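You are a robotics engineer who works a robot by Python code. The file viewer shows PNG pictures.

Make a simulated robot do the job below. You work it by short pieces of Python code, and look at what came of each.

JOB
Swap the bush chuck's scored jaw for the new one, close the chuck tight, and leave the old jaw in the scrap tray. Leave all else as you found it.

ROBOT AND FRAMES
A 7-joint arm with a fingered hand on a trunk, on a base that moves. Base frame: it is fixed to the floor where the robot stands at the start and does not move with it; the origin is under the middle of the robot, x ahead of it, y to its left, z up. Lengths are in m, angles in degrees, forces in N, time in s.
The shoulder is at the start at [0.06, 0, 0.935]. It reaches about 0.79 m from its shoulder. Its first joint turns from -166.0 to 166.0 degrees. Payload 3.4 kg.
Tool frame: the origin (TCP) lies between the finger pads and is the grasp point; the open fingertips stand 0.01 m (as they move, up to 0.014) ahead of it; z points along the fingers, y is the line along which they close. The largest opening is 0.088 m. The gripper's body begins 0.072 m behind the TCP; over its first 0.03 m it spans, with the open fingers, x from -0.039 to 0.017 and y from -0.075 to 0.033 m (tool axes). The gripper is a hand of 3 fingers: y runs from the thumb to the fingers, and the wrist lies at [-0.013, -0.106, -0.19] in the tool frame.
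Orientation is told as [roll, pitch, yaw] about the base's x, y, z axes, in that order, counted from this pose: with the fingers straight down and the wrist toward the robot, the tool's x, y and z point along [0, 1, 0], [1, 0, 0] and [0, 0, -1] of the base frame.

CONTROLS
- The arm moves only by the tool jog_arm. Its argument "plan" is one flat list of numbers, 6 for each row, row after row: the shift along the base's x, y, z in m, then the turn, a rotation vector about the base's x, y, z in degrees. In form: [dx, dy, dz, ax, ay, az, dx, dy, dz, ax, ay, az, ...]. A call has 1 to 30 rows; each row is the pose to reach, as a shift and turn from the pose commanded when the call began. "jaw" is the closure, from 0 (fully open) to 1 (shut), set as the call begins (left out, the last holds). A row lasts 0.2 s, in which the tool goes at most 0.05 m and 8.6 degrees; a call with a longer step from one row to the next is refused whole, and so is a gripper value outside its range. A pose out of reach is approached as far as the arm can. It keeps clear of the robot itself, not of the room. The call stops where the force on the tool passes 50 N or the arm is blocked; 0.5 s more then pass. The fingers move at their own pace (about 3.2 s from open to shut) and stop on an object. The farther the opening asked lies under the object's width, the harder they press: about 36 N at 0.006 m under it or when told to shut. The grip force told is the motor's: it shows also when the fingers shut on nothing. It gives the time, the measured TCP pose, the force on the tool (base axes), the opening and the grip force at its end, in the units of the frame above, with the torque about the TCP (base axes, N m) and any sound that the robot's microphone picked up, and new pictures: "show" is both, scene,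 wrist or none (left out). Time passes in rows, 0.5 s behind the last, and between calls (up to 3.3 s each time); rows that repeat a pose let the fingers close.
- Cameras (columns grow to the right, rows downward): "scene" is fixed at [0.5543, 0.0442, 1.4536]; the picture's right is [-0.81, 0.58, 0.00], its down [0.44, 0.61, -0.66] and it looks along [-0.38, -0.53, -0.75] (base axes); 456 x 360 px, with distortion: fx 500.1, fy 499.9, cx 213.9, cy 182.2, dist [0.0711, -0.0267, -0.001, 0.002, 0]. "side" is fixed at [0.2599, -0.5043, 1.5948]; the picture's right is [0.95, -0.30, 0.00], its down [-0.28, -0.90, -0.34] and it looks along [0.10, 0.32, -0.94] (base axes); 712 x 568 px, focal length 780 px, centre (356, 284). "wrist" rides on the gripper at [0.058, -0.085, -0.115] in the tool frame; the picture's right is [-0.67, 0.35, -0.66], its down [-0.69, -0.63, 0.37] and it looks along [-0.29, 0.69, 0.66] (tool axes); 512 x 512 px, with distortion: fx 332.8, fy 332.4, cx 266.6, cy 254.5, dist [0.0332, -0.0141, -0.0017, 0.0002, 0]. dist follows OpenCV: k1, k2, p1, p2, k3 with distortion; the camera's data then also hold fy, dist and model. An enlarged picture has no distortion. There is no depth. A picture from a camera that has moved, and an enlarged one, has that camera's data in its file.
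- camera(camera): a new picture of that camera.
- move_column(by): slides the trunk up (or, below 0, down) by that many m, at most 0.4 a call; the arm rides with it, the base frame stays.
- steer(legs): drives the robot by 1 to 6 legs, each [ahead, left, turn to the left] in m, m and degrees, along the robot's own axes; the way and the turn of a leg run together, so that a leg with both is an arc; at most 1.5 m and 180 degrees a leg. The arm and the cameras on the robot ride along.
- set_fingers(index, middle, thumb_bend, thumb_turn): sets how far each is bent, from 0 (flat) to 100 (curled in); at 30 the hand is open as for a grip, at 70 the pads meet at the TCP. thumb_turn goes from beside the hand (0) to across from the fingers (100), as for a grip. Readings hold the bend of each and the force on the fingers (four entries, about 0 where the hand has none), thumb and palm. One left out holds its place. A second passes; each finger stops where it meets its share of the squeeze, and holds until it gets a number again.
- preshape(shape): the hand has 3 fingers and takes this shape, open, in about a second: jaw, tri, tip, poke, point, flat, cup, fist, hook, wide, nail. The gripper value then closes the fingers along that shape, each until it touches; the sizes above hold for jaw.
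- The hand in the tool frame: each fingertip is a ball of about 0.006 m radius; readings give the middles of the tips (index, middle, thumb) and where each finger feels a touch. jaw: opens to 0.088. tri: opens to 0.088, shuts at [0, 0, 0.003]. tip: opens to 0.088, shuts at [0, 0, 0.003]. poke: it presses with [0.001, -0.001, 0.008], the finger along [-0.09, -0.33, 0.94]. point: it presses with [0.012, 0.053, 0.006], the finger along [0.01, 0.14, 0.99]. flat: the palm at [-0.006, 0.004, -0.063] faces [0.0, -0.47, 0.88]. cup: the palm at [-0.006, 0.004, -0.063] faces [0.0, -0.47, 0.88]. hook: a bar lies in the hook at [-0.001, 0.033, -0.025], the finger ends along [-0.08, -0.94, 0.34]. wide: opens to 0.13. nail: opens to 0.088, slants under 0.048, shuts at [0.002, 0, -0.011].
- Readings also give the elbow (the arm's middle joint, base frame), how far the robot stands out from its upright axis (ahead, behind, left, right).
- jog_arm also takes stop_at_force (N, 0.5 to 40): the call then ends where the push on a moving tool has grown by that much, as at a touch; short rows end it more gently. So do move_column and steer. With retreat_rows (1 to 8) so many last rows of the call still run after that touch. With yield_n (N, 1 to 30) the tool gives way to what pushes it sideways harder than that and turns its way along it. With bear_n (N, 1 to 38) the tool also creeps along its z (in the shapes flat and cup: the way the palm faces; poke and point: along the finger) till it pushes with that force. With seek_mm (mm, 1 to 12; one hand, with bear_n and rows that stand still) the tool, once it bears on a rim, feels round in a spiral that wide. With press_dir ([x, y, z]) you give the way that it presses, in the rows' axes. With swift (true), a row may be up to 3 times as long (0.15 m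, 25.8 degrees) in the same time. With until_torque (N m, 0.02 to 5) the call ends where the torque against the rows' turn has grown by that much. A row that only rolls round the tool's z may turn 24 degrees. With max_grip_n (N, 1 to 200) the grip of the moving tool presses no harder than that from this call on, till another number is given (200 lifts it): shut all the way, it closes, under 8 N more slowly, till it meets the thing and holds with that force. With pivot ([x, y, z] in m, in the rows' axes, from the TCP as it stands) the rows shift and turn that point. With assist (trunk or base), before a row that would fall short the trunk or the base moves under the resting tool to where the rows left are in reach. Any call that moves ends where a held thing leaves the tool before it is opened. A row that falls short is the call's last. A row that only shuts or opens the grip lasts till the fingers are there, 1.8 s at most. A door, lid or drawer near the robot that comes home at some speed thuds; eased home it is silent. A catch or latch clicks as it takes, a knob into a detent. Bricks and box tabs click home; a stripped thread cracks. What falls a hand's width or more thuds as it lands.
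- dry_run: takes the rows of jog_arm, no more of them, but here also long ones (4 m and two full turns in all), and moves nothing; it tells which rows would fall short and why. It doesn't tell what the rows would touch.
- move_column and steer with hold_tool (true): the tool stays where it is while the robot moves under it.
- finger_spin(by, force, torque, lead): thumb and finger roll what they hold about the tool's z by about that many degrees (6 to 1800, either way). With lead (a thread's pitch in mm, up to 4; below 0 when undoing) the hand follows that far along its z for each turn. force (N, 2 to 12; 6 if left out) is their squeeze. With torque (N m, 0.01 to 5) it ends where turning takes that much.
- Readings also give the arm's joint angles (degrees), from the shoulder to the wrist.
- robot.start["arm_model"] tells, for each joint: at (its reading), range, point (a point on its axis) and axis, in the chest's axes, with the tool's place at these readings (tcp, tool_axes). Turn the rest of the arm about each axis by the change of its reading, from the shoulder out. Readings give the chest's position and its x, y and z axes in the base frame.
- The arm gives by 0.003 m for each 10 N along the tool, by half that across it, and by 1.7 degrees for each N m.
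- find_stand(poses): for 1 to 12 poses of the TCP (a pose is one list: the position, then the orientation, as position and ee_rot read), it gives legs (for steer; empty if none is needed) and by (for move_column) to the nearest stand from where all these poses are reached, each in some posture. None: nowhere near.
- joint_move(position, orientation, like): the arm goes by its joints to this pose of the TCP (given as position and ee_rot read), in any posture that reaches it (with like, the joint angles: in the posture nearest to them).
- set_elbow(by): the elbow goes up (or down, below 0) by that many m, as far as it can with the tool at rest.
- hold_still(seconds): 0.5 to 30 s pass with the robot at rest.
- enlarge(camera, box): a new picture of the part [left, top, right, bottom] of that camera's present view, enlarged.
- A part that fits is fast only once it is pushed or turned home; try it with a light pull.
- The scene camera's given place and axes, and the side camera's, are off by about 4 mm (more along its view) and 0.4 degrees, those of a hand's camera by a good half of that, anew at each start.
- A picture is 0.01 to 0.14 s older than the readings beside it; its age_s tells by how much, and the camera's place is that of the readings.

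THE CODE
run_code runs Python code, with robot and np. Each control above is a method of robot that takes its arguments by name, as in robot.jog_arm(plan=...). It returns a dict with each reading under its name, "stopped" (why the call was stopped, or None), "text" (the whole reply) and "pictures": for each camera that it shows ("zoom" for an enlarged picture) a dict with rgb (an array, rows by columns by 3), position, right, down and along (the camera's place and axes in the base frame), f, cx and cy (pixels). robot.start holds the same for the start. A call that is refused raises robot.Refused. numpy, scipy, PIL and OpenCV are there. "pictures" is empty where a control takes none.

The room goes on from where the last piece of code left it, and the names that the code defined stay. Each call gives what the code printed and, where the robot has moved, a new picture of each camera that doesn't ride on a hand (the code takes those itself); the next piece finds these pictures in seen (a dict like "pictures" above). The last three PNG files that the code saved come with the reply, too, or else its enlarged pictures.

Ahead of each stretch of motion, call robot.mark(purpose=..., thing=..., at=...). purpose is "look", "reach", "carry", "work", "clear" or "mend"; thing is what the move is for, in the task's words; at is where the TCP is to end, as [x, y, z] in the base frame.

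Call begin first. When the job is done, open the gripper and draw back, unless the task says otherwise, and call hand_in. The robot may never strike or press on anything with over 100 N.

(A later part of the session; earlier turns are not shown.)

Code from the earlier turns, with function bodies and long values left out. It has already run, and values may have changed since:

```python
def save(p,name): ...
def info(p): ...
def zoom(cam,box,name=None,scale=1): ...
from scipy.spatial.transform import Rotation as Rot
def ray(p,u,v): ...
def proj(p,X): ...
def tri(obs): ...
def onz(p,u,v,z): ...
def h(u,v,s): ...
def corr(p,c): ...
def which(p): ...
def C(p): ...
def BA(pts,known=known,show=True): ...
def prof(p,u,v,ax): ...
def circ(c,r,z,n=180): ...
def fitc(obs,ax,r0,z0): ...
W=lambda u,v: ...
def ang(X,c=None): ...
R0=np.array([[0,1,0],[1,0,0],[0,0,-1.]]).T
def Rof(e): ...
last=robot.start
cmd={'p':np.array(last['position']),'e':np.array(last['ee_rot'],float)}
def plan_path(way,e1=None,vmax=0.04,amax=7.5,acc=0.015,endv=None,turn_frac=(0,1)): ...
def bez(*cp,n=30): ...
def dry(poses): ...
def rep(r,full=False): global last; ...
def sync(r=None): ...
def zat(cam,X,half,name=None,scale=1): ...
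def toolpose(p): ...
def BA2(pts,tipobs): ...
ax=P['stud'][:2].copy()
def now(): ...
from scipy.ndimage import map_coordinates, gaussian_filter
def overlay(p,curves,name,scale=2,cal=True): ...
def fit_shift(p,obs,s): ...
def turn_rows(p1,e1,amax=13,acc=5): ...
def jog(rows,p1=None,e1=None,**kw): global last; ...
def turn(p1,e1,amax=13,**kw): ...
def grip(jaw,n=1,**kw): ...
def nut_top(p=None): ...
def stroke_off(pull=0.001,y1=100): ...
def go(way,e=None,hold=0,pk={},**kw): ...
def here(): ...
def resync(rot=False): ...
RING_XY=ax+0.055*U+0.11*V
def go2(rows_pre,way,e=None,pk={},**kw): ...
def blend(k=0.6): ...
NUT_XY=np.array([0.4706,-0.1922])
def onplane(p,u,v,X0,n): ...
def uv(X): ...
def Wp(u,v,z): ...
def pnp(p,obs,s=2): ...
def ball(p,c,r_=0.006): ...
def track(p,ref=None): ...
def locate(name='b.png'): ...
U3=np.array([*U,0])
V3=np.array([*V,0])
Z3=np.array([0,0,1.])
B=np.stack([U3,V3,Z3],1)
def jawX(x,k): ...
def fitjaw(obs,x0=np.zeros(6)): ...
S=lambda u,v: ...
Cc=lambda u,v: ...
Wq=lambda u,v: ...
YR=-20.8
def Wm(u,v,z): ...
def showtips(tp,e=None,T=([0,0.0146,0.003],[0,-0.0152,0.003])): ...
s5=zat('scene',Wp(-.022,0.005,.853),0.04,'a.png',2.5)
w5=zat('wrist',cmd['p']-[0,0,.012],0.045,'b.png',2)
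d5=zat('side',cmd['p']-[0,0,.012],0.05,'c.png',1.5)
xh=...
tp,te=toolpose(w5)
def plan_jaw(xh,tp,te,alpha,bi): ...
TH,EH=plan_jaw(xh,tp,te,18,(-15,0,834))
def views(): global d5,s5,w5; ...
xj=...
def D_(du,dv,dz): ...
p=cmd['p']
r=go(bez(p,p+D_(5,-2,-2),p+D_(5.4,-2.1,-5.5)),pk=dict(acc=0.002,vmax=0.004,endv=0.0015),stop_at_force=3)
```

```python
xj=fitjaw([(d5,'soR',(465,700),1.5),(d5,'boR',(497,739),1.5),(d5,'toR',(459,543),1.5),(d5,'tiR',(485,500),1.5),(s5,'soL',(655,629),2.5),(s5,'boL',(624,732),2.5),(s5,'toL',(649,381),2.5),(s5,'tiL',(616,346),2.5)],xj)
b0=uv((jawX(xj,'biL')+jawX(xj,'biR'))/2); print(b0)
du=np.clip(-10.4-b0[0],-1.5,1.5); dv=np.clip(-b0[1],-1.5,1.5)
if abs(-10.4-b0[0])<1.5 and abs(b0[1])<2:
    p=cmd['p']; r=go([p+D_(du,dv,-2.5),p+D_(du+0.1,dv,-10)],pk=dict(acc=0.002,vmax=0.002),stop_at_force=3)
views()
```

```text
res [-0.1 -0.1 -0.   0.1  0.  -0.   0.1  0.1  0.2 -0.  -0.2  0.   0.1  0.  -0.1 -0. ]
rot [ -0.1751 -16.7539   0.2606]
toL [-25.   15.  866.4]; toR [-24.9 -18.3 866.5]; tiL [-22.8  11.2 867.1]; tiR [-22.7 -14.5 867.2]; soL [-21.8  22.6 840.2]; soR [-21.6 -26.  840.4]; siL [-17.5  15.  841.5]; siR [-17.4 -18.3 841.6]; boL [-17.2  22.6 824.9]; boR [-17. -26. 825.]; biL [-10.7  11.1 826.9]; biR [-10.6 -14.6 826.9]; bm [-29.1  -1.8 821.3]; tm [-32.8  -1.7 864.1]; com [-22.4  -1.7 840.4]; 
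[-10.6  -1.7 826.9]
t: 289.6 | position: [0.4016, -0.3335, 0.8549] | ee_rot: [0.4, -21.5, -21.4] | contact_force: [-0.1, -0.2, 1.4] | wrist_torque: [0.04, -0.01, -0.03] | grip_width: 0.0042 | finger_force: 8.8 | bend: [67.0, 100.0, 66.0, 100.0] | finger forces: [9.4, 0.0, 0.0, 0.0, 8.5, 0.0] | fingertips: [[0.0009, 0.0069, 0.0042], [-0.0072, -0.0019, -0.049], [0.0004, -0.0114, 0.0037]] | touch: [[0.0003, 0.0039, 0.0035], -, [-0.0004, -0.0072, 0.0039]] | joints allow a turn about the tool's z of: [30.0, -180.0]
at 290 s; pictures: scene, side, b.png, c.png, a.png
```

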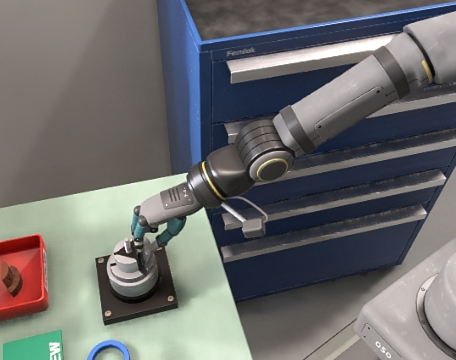

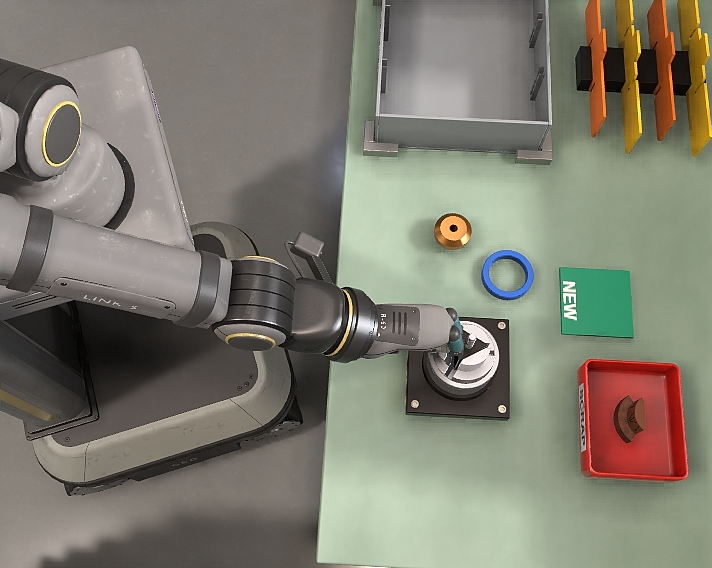

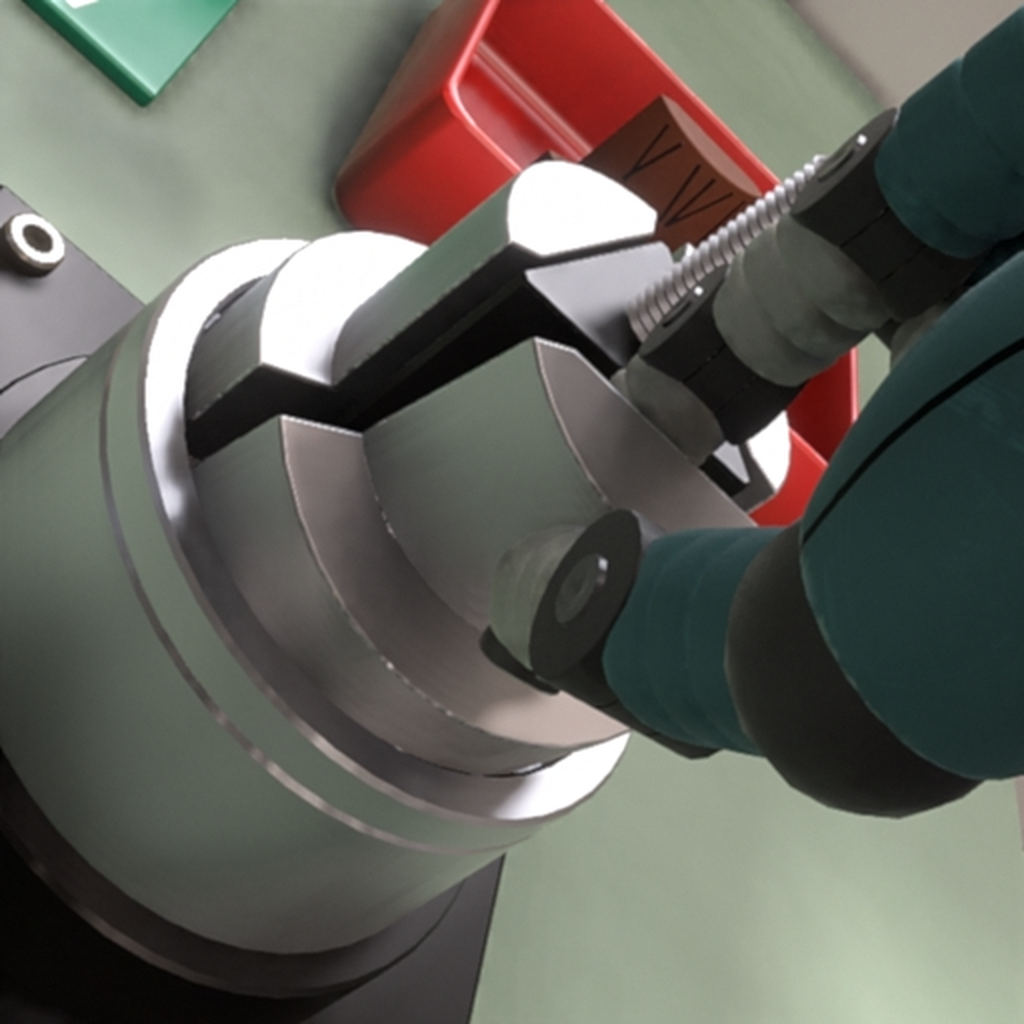

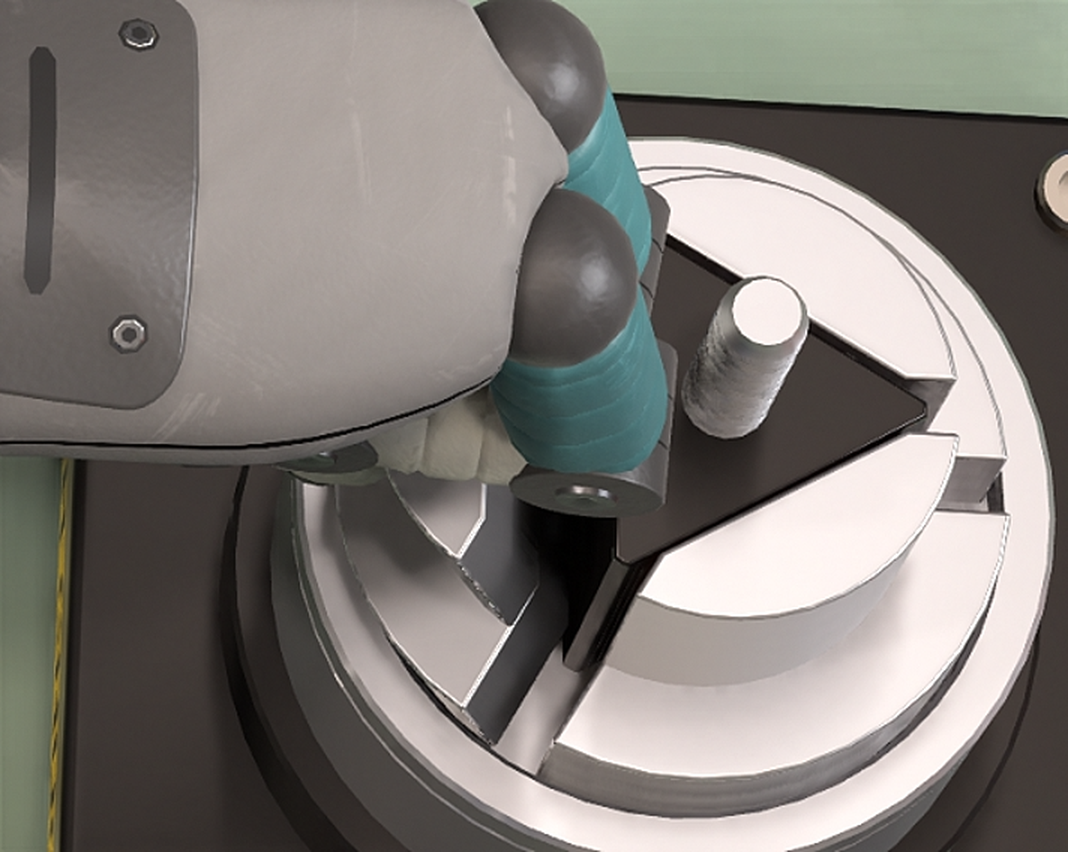

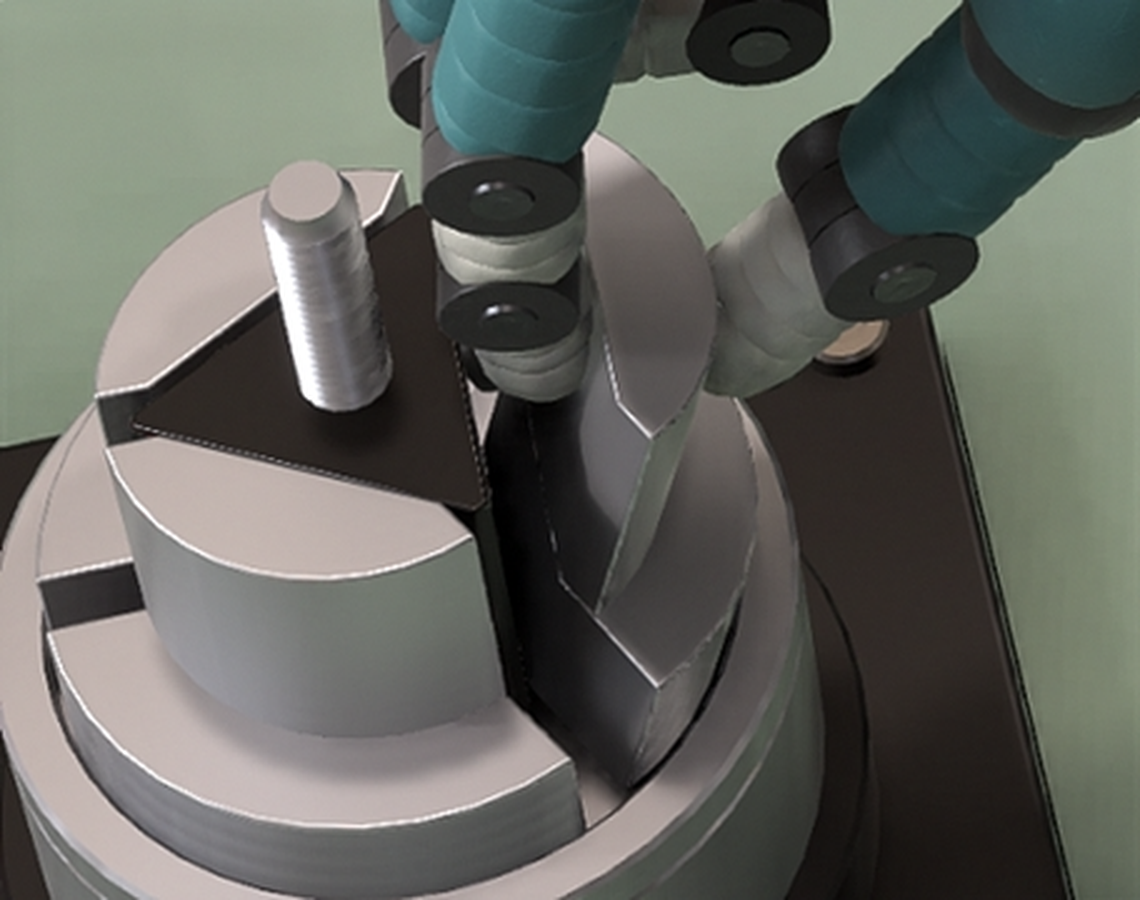

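```python
xj=fitjaw([(d5,'soR',(463,709),1.5),(d5,'boR',(493,747),1.5),(d5,'toR',(457,558),1.5),(d5,'tiR',(483,516),1.5),(s5,'soL',(656,686),2.5),(s5,'boL',(627,790),2.5),(s5,'toL',(652,437),2.5),(s5,'tiL',(619,402),2.5)],xj)
print('dorsal',uv(onz(C(d5),*h(671,210,1.5),0.883)),uv(onz(C(d5),*h(678,360,1.5),0.881)))
```

```text
res [-0.1 -0.1  0.1 -0.  -0.   0.   0.1  0.1  0.3 -0.1 -0.2 -0.   0.   0.1 -0.1  0. ]
rot [  0.6473 -16.7617  -0.0084]
toL [-24.4  15.7 858.9]; toR [-24.3 -17.6 858.5]; tiL [-22.1  11.9 859.5]; tiR [-22.1 -13.8 859.3]; soL [-21.1  23.6 832.8]; soR [-21.  -25.  832.3]; siL [-16.9  16.  834. ]; siR [-16.8 -17.3 833.6]; boL [-16.5  23.8 817.5]; boR [-16.4 -24.8 817. ]; biL [-10.   12.4 819.3]; biR [-10.  -13.3 819.1]; bm [-28.5  -0.5 813.6]; tm [-32.2  -0.9 856.4]; com [-21.8  -0.7 832.7]; 
dorsal [ -8.5   8.7 883. ] [ -7.5  -4.4 881. ]
at 290 s; pictures: none, as the robot has not moved
```

```python
resync()
robot.mark(purpose='clear',thing="the new jaw",at=[float(x) for x in cmd['p']+D_(2,14,34)])
r=robot.set_fingers(thumb_bend=59); rep(r)
s5a=zat('scene',Wp(-.018,0.005,.842),0.04,'d.png',2)
p=cmd['p']
rows=[[*D_(*x),0,0,0] for x in[(0,0,1.5),(0.3,0.5,3.5),(1.2,1,5.5),(2,2,7.5),(2.2,3,9.5),(2.2,4,12),(2.2,6,16),(2,9,23),(2,12,30),(2,14,34)]]
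r=jog(rows,p+D_(2,14,34),stop_at_force=5); rep(r)
views()
```

```text
t: 291.2 | position: [0.4024, -0.3322, 0.8538] | ee_rot: [0.4, -21.5, -21.4] | contact_force: [0.6, 0.6, 0.4] | mean force: [0.24, -0.15, 0.81] | wrist_torque: [0.0, 0.02, -0.02] | grip_width: 0.0112 | finger_force: 0.3 | bend: [67.0, 100.0, 60.0, 100.0] | finger forces: [1.4, 0.0, 0.0, 0.0, 0.1, 0.0] | fingertips: [[0.0009, 0.0069, 0.0042], [-0.0072, -0.0019, -0.049], [0.0001, -0.0194, 0.0035]] | touch: [[0.0017, 0.0079, 0.0047], -, -]
t: 294.0 | position: [0.4078, -0.3202, 0.8869] | ee_rot: [0.4, -21.5, -21.4] | contact_force: [0.2, 0.2, 0.0] | wrist_torque: [-0.03, 0.01, 0.01] | grip_width: 0.0112 | finger_force: 0.1 | bend: [67.0, 100.0, 60.0, 100.0] | finger forces: [0.0, 0.0, 0.1, 0.0, 0.1, 0.0] | fingertips: [[0.0009, 0.0069, 0.0042], [-0.0072, -0.0019, -0.049], [0.0001, -0.0194, 0.0035]] | joints allow a turn about the tool's z of: [20.0, -180.0]
at 294 s; pictures: scene, side, b.png, c.png, a.png
```

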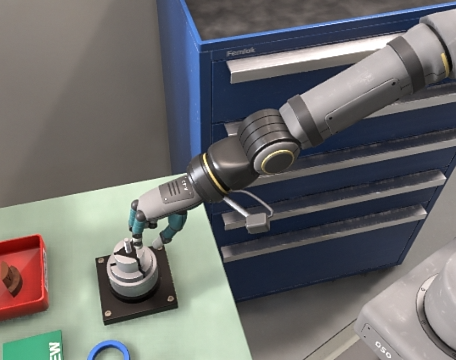

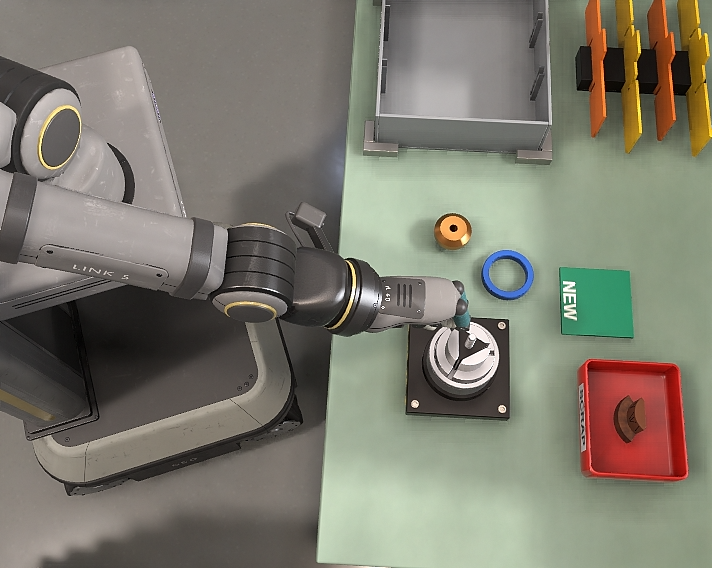

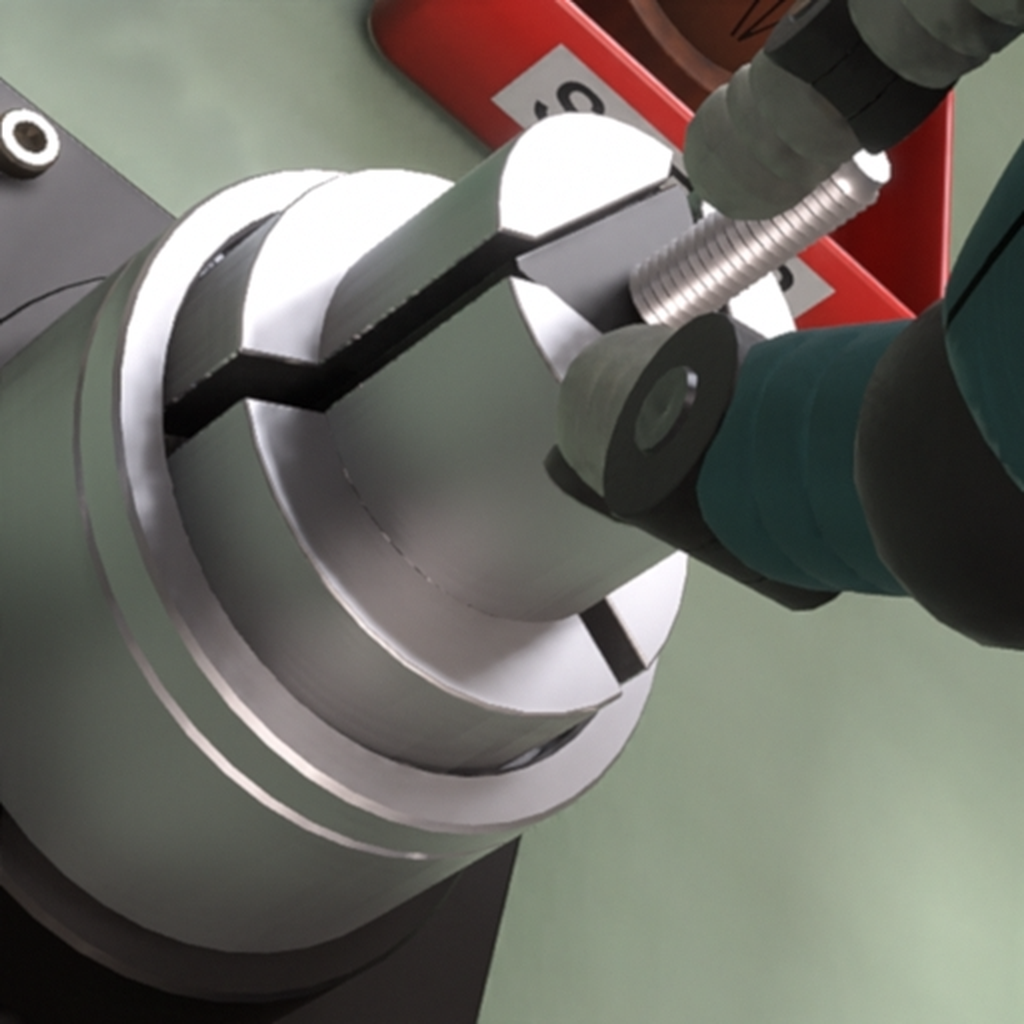

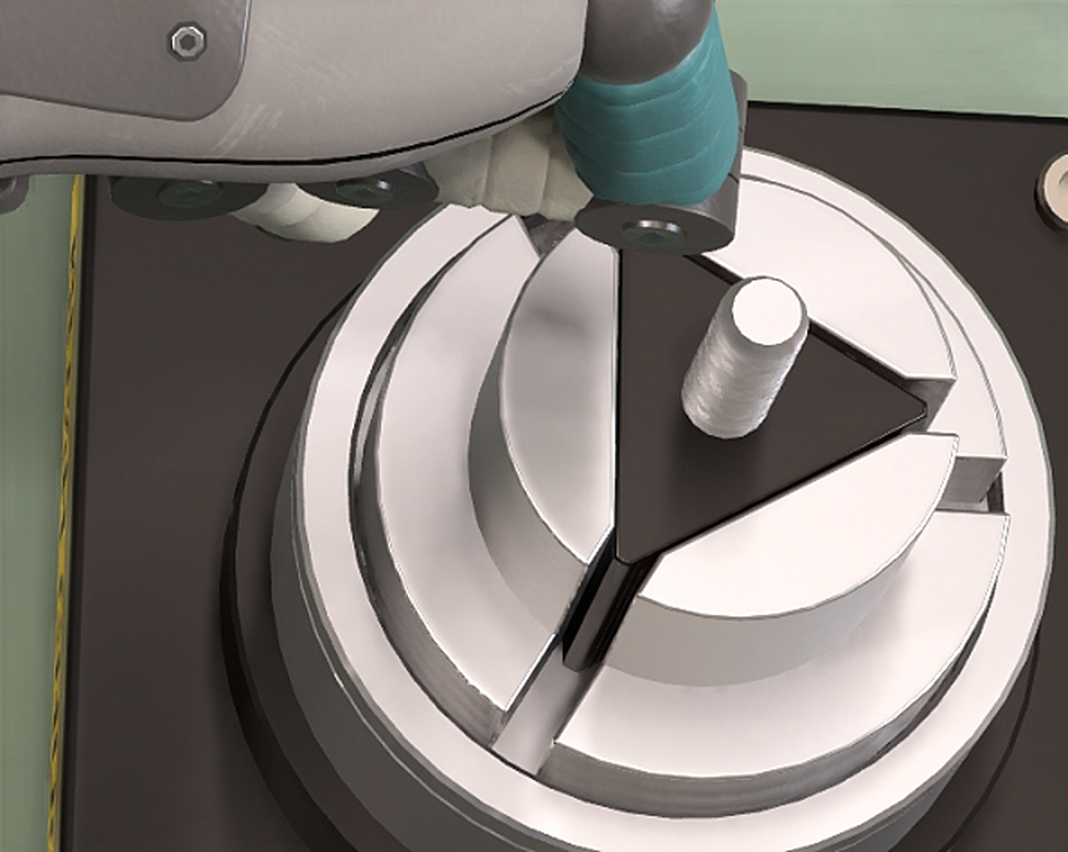

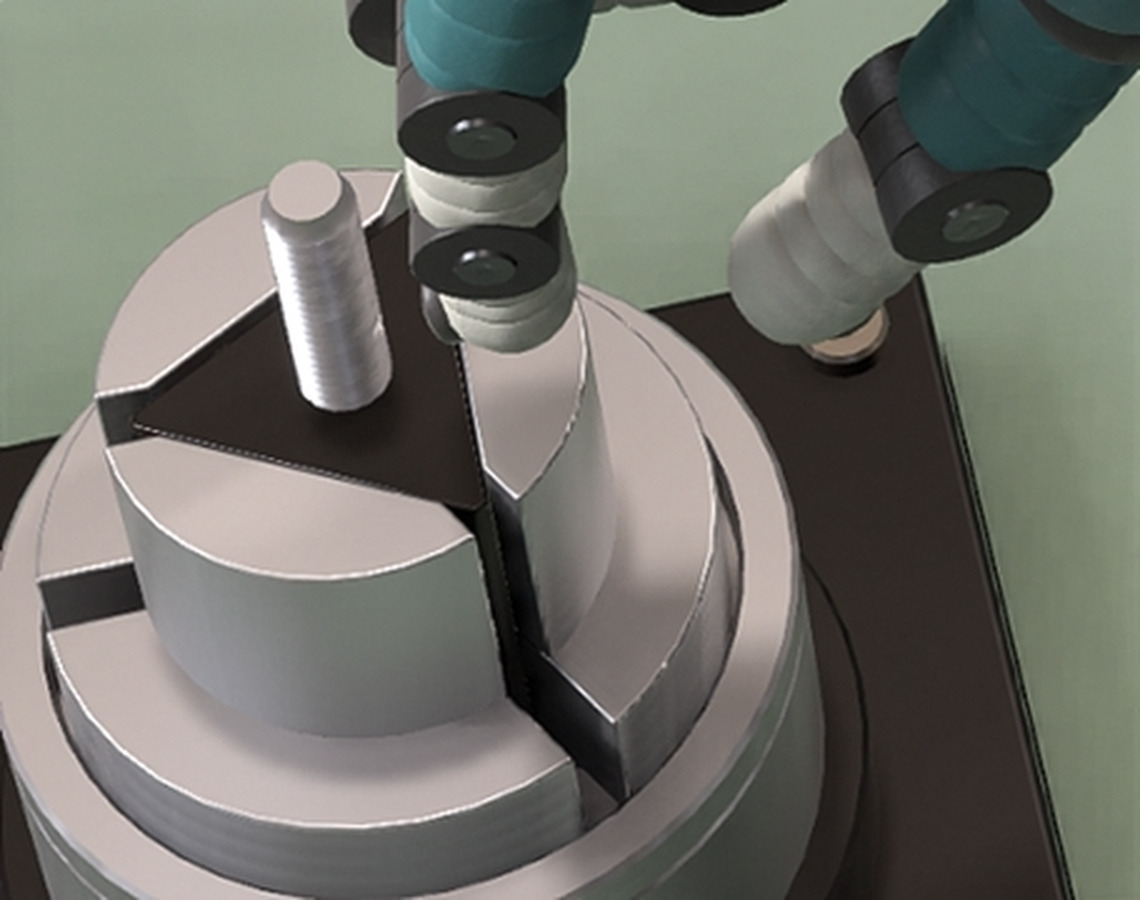

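```python
xj=fitjaw([(d5,'soR',(507,712),1.5),(d5,'toR',(587,566),1.5),(d5,'tiR',(613,526),1.5),(s5,'soL',(613,722),2.5),(s5,'toL',(517,499),2.5),(s5,'tiL',(485,469),2.5)],np.zeros(6))
for n,a,b in [('nbL_far',(954,378),(107,451)),('nbR_far',(957,436),(96,396))]:
    X,res=tri([(C(d5),*h(*a,1.5)),(C(s5),*h(*b,2.5))]); print(n,uv(X),res)
print(uv(onz(C(s5),*h(473,537,2.5),.8555)),uv(onz(C(d5),*h(640,597,1.5),.8555)))
dr=zat('side',[*RING_XY,0.765],0.04); dc=zat('side',[*NUT_XY,0.78],0.03)
def fit_edge(views_,c0,edges,free=(0,1),span=0.002):
    # maximise the colour step across circles (r, dz, a0, a1) about the centre c
    from scipy.optimize import minimize
    ims=[(C(p),[gaussian_filter(p['rgb'][:,:,k].astype(float),1.0) for k in range(3)],ed) for p,ed in zip(views_,edges)]
    def score(c,wd):
        s=0
        for q_,im,ed in ims:
            for r_,dz,a0,a1 in ed:
                a=np.radians(np.linspace(a0,a1,max(8,int((a1-a0)/3))))
                def smp(rr):
                    uv_=proj(q_,np.stack([c[0]+rr*np.cos(a),c[1]+rr*np.sin(a),np.full(len(a),c[2]+dz)],1))
                    return np.stack([map_coordinates(g,[uv_[:,1],uv_[:,0]],order=1) for g in im],1)
                s+=np.minimum(np.linalg.norm(smp(r_+wd)-smp(r_-wd),axis=1),120).sum()
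        return s
    c=np.array(c0,float); fr=list(free)
    for wd in(span,0.0007,0.0003):
        def f(x):
            cc=c.copy(); cc[fr]+=x/1000; return -score(cc,wd)
        x=minimize(f,np.zeros(len(fr)),method='Nelder-Mead',options=dict(initial_simplex=np.vstack([np.zeros(len(fr)),np.eye(len(fr))*wd*700]),xatol=.01)).x; c[fr]+=x/1000
    return c
RC=fit_edge([dr],[0.5153,-0.2571,0.7698],[[(0.029,0,-10,170),(0.0217,0,170,330)]]); print(RC)
CC=fit_edge([dc],[0.4707,-0.1921,0.7860],[[(0.0148,0,0,360),(0.0047,0,0,360)]]); print(CC)
overlay(dr,[circ(RC,.029,RC[2]),circ(RC,.0217,RC[2])],'a.png',1.5)
overlay(dc,[circ(CC,.0148,CC[2]),circ(CC,.0047,CC[2],60),circ(CC,.0211,CC[2]-.005)],'b.png',1.5)
```

```text
res [ 0.   0.1 -0.  -0.1  0.  -0.   0.   0.1  0.1  0.  -0.1 -0.1]
rot [-0.0193 -0.3705  0.1378]
toL [-12.4  16.5 855.4]; toR [-12.3 -16.8 855.4]; tiL [-10.   12.8 855.4]; tiR [-10.  -12.9 855.4]; soL [-16.6  24.2 829.3]; soR [-16.5 -24.4 829.3]; siL [-12.2  16.5 829.4]; siR [-12.1 -16.8 829.4]; boL [-16.5  24.2 813.3]; boR [-16.4 -24.4 813.3]; biL [ -9.7  12.7 813.4]; biR [ -9.7 -13.  813.4]; bm [-29.1  -0.2 813.3]; tm [-20.5  -0.1 855.3]; com [-17.3  -0.1 829.6]; 
nbL_far [ 20.8   2.8 855.1] [0.1 0.1]
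nbR_far [ 21.   -2.7 855.4] [0.1 0.1]
[ -8.1  19.4 855.5] [ -7.5 -19.4 855.5]
[ 0.5158 -0.2564  0.7698]
[ 0.4719 -0.1914  0.786 ]
at 294 s; pictures: a.png, b.png
```

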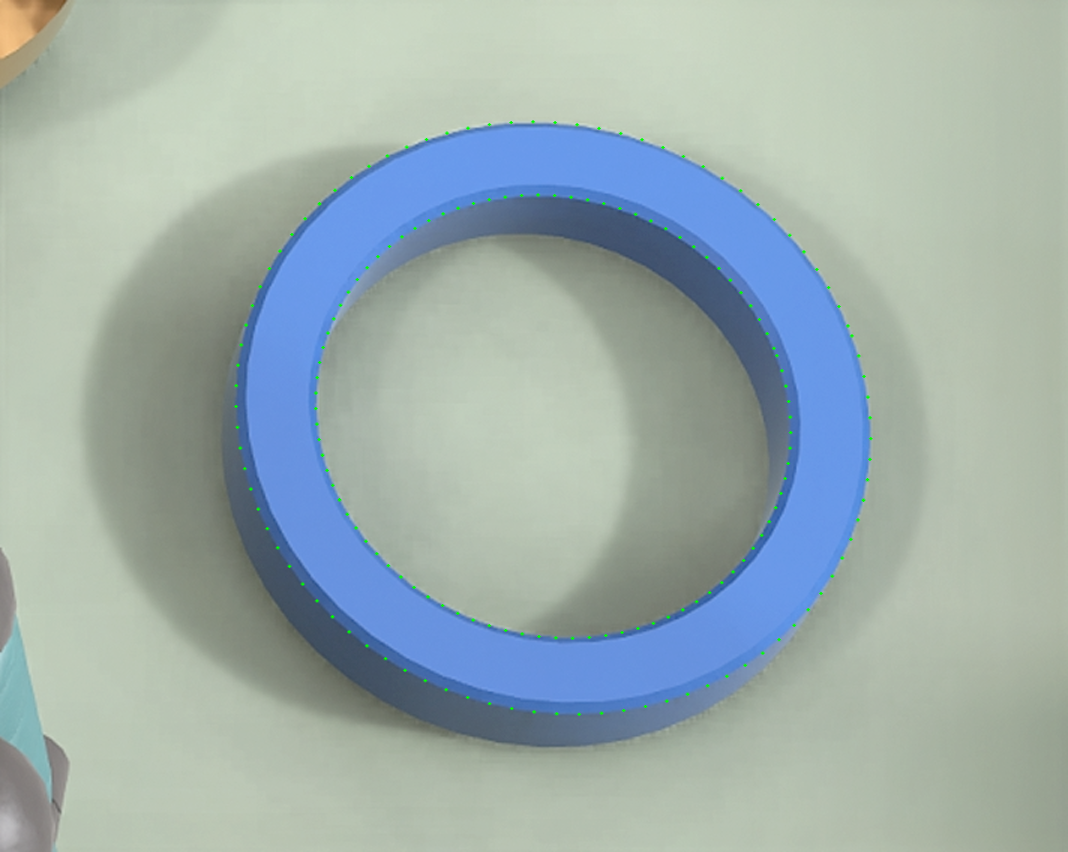

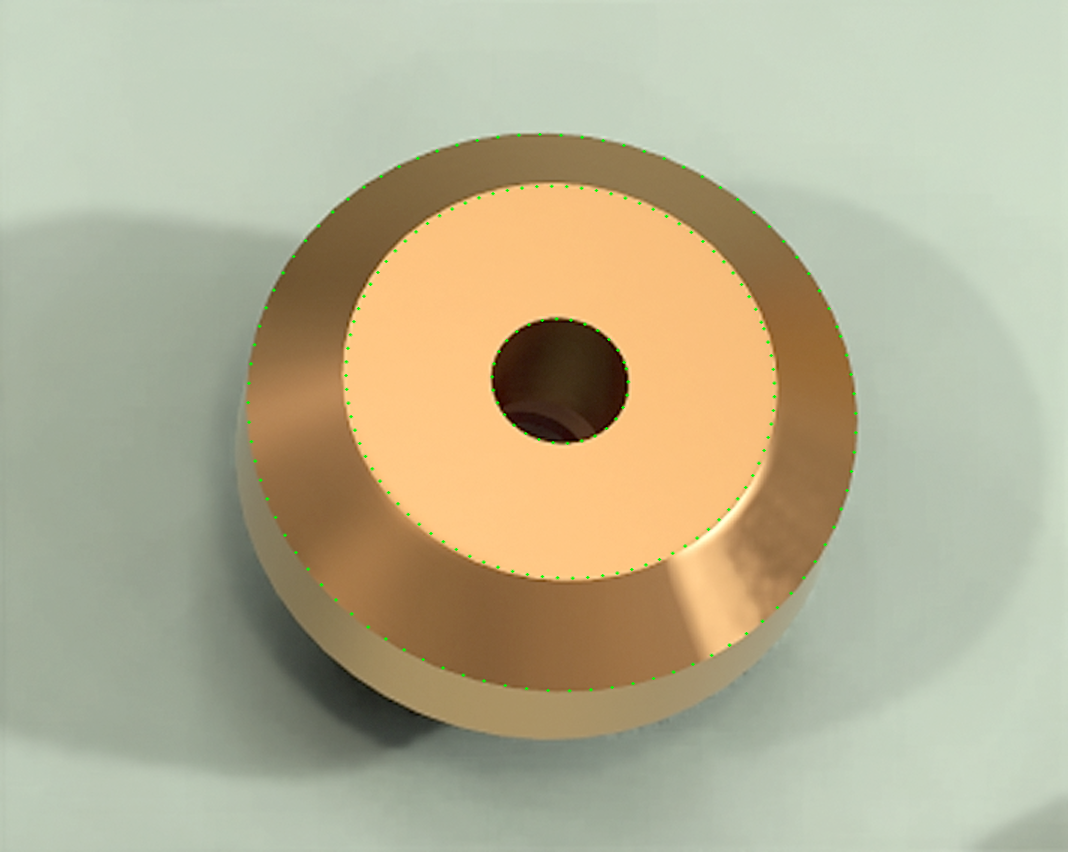

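```python
RING_XY=RC[:2].copy()
robot.mark(purpose='reach',thing="the bush chuck's blue ring",at=[*map(float,RING_XY),0.771])
resync(True); p=cmd['p']
r=go(bez(p,p+D_(0,40,15),[*RING_XY,0.88],[*RING_XY,0.797]),[0,0,YR],pk=dict(vmax=0.03,acc=0.012,endv=0.007,turn_frac=(0.1,0.9)))
r=robot.preshape(shape='tri'); rep(r)
print(here()); blend(0.7)
r=go([[*RING_XY,0.785],[*RING_XY,0.7735]],pk=dict(acc=0.004,endv=0.003),jaw=0.2)
print(here())
w5=zat('wrist',RC,0.055)
c=fit_edge([w5],RC,[[(0.029,0,30,130),(0.0217,0,10,130),(0.029,-0.0095,40,120)]]); print(c,'tool by ring',toolpose(w5)[0]+RC-c)
overlay(w5,[circ(c,.029,c[2]),circ(c,.0217,c[2])],'b.png')
d5=zat('side',RC,0.055,'c.png',1.5)
```

```text
t: 296.6 | position: [0.5171, -0.2586, 0.7963] | ee_rot: [0.1, -0.3, -20.8] | contact_force: [0.0, -0.2, 0.4] | wrist_torque: [0.01, 0.0, -0.02] | grip_width: 0.0112 | finger_force: 0.0 | bend: [67.0, 100.0, 60.0, 100.0] | finger forces: [0.1, 0.0, 0.0, 0.0, 0.0, 0.0] | fingertips: [[0.0009, 0.0069, 0.0042], [-0.0072, -0.0019, -0.049], [0.0001, -0.0194, 0.0035]] | joints allow a turn about the tool's z of: [130.0, -100.0]
t: 297.5 | position: [0.5171, -0.2587, 0.7964] | ee_rot: [0.1, -0.3, -20.8] | contact_force: [-0.2, 0.8, 0.3] | wrist_torque: [0.01, 0.01, -0.03] | grip_width: 0.0786 | finger_force: 0.0 | bend: [34.0, 38.0, 33.0, 97.0] | finger forces: [0.0, 0.0, 0.1, 0.1, 0.0, 0.1] | fingertips: [[0.0063, 0.0444, 0.0044], [-0.0081, 0.0404, 0.0038], [0.0004, -0.0486, 0.0017]]
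(array([ 0.5167, -0.2581,  0.7958]), array([ -0.0102,  -0.3119, -20.8548]))
t: 299.1 | position: [0.5162, -0.2562, 0.7739] | ee_rot: [0.1, -0.3, -20.8] | contact_force: [0.0, -0.1, -0.9] | wrist_torque: [-0.01, 0.01, -0.01] | grip_width: 0.069 | finger_force: 0.0 | bend: [38.0, 38.0, 40.0, 98.0] | finger forces: [0.1, 0.0, 0.1, 0.0, 0.0, 0.0] | fingertips: [[0.0069, 0.0405, 0.0038], [-0.007, 0.0408, 0.0033], [-0.0007, -0.0416, 0.0014]] | joints allow a turn about the tool's z of: [130.0, -100.0]
(array([ 0.5161, -0.256 ,  0.7743]), array([ -0.0187,  -0.3183, -20.84  ]))
[ 0.516  -0.2569  0.7698] tool by ring [ 0.5157 -0.2554  0.7747]
at 299 s; pictures: scene, side, b.png, c.png
```

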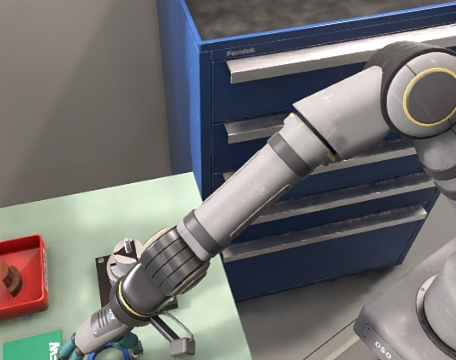

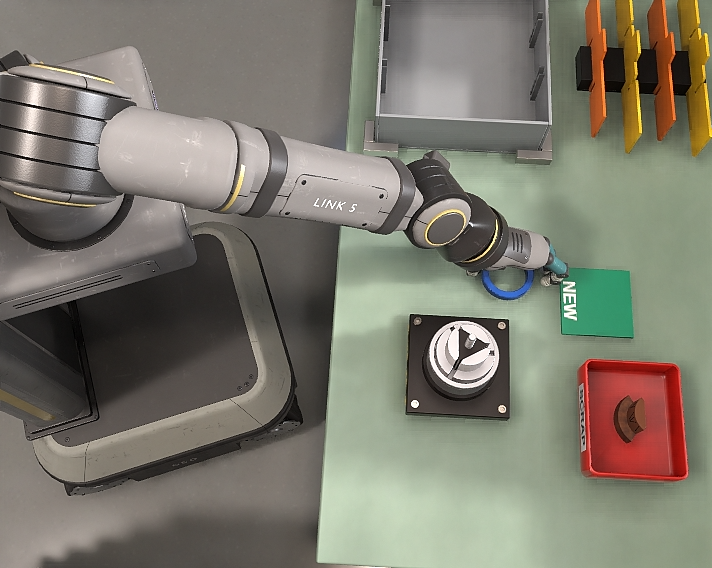

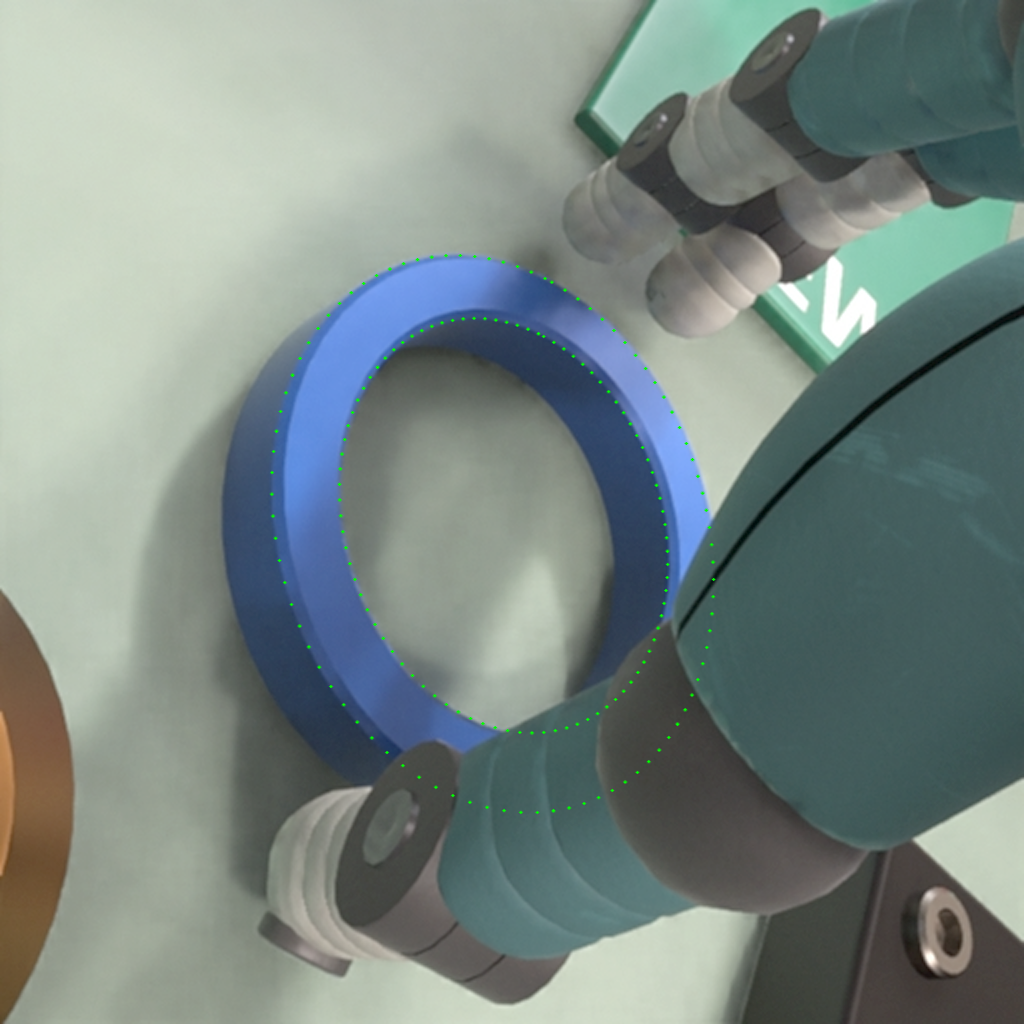

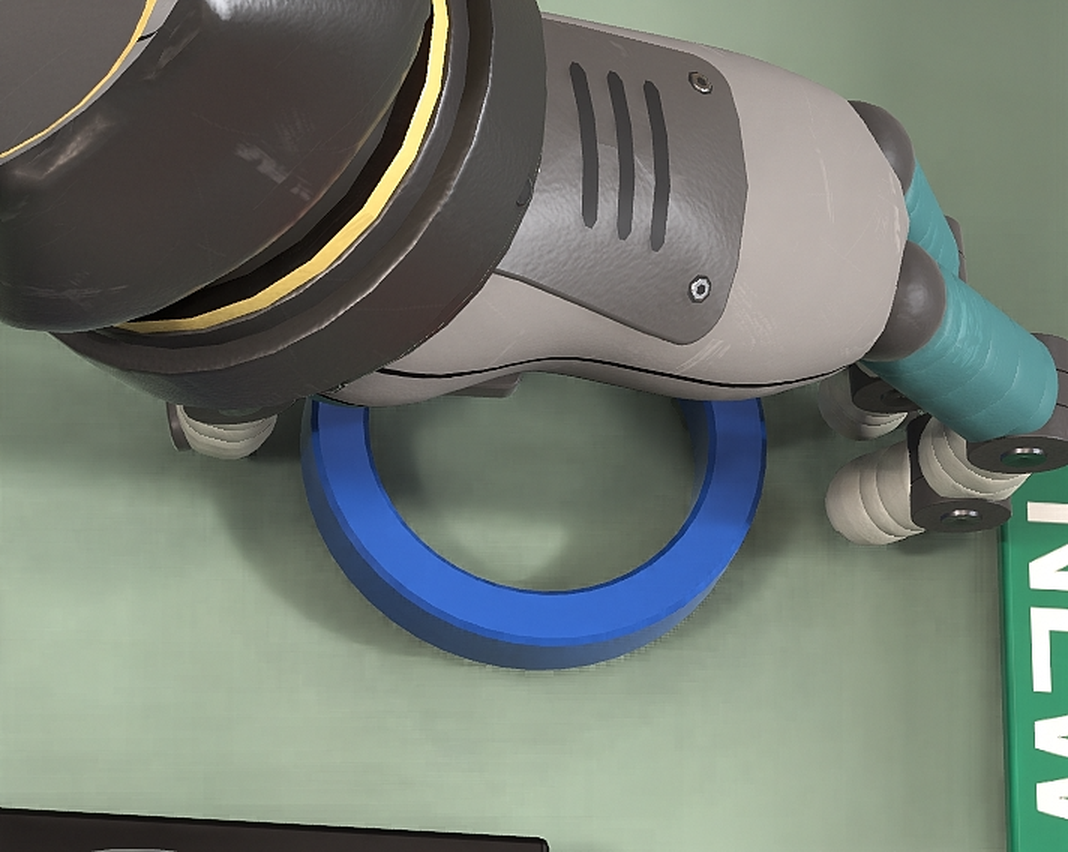

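```python
cmd['p']=np.array([0.5161,-0.2558,0.7743])
r=go([[*RING_XY,0.7704]],pk=dict(acc=0.002,vmax=0.002),stop_at_force=3,jaw=0.25)
print(here())
r=grip(1.0,max_grip_n=10); rep(r)
w5=zat('wrist',RC,0.055,'d.png',1.5)
ff=r['finger forces']
if ff[4]>3 and ff[0]+ff[1]>3:
    robot.mark(purpose='carry',thing="the bush chuck's blue ring",at=[*map(float,ax),0.841])
    p=cmd['p']; way=bez(p,p+[0,0,0.13],p+[0,0,0.18],[*ax,0.95],[*ax,0.905])+[[*ax,0.873]]
    print([uv(np.array(x)) for x in way[::3]])
    r=go(way,pk=dict(vmax=0.03,acc=0.008,endv=0.004))
print(here())
def ringfit():
    global s5,d5,w5
    tp=now()[0]
    s5=zat('scene',[*ax,0.86],0.045); d5=zat('side',[*ax,0.86],0.045); w5=zat('wrist',[*ax,0.86],0.055)
    c=fit_edge([s5,d5],tp-[0,0,0.0007],[[(0.029,0,195,300),(0.029,-0.0095,20,130),(0.0217,0,10,130)],[(0.029,-0.0095,190,290),(0.0217,0,200,300)]],free=(0,1,2))
    cv=[circ(c,.029,c[2]),circ(c,.0217,c[2]),circ(c,.029,c[2]-.0095)]
    overlay(s5,cv,'a.png',2.5); overlay(w5,cv,'b.png',1.5); overlay(d5,cv,'c.png',1.5); print('ring',uv(c)); return c
c=ringfit()
```

```text
t: 300.2 | position: [0.5176, -0.2555, 0.7706] | ee_rot: [0.1, -0.3, -20.8] | contact_force: [-0.5, 0.3, -0.4] | wrist_torque: [0.01, 0.02, 0.0] | grip_width: 0.0681 | finger_force: 0.1 | bend: [39.0, 39.0, 39.0, 99.0] | finger forces: [0.0, 0.1, 0.1, 0.1, 0.1, 0.1] | fingertips: [[0.0071, 0.0393, 0.0042], [-0.0081, 0.0399, 0.0025], [0.0002, -0.0396, 0.0035]] | joints allow a turn about the tool's z of: [130.0, -100.0]
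(array([ 0.5176, -0.2552,  0.7706]), array([  0.0507,  -0.3329, -20.8144]))
t: 301.9 | position: [0.5176, -0.2554, 0.7705] | ee_rot: [0.1, -0.3, -20.8] | contact_force: [0.2, 0.5, -0.3] | mean force: [-0.27, -0.16, -0.04] | wrist_torque: [-0.02, -0.01, -0.03] | grip_width: 0.0525 | finger_force: 10.3 | bend: [47.0, 47.0, 46.0, 99.0] | finger forces: [3.5, 5.1, 0.0, 0.0, 9.0, 0.0] | fingertips: [[0.0083, 0.0303, 0.0041], [-0.0072, 0.0314, 0.0028], [0.0018, -0.032, 0.0023]] | touch: [[0.0067, 0.0283, 0.0043], [-0.0066, 0.0282, 0.0032], [0.0006, -0.0291, 0.0033]] | joints allow a turn about the tool's z of: [130.0, -100.0]
[array([ 54.8, 110.1, 787.8]), array([ 54.3, 109.1, 833.3]), array([ 52.3, 105.1, 869.5]), array([ 48.2,  96.8, 897.2]), array([ 41.7,  83.8, 916.8]), array([ 33.2,  66.8, 928.9]), array([ 23.5,  47.1, 934. ]), array([ 13.6,  27.2, 932.4]), array([  5.2,  10.4, 924.7]), array([  0.4,   0.8, 910.9])]
t: 305.5 | position: [0.4253, -0.3402, 0.8719] | ee_rot: [0.1, -0.3, -20.8] | contact_force: [0.0, -0.6, -0.4] | wrist_torque: [-0.02, -0.02, -0.02] | grip_width: 0.0527 | finger_force: 9.9 | bend: [47.0, 47.0, 46.0, 99.0] | finger forces: [4.6, 5.3, 0.0, 0.1, 9.4, 0.1] | fingertips: [[0.0068, 0.0312, 0.0033], [-0.008, 0.0309, 0.0034], [0.0018, -0.032, 0.0023]] | touch: [[0.0047, 0.0279, 0.0045], [-0.0064, 0.028, 0.0031], [0.0009, -0.029, 0.0034]] | joints allow a turn about the tool's z of: [140.0, -90.0]
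(array([ 0.4249, -0.3396,  0.8722]), array([  0.0408,  -0.3166, -20.8342]))
ring [ -0.9  -1.2 870.6]
at 305 s; pictures: scene, side, a.png, b.png, c.png
```

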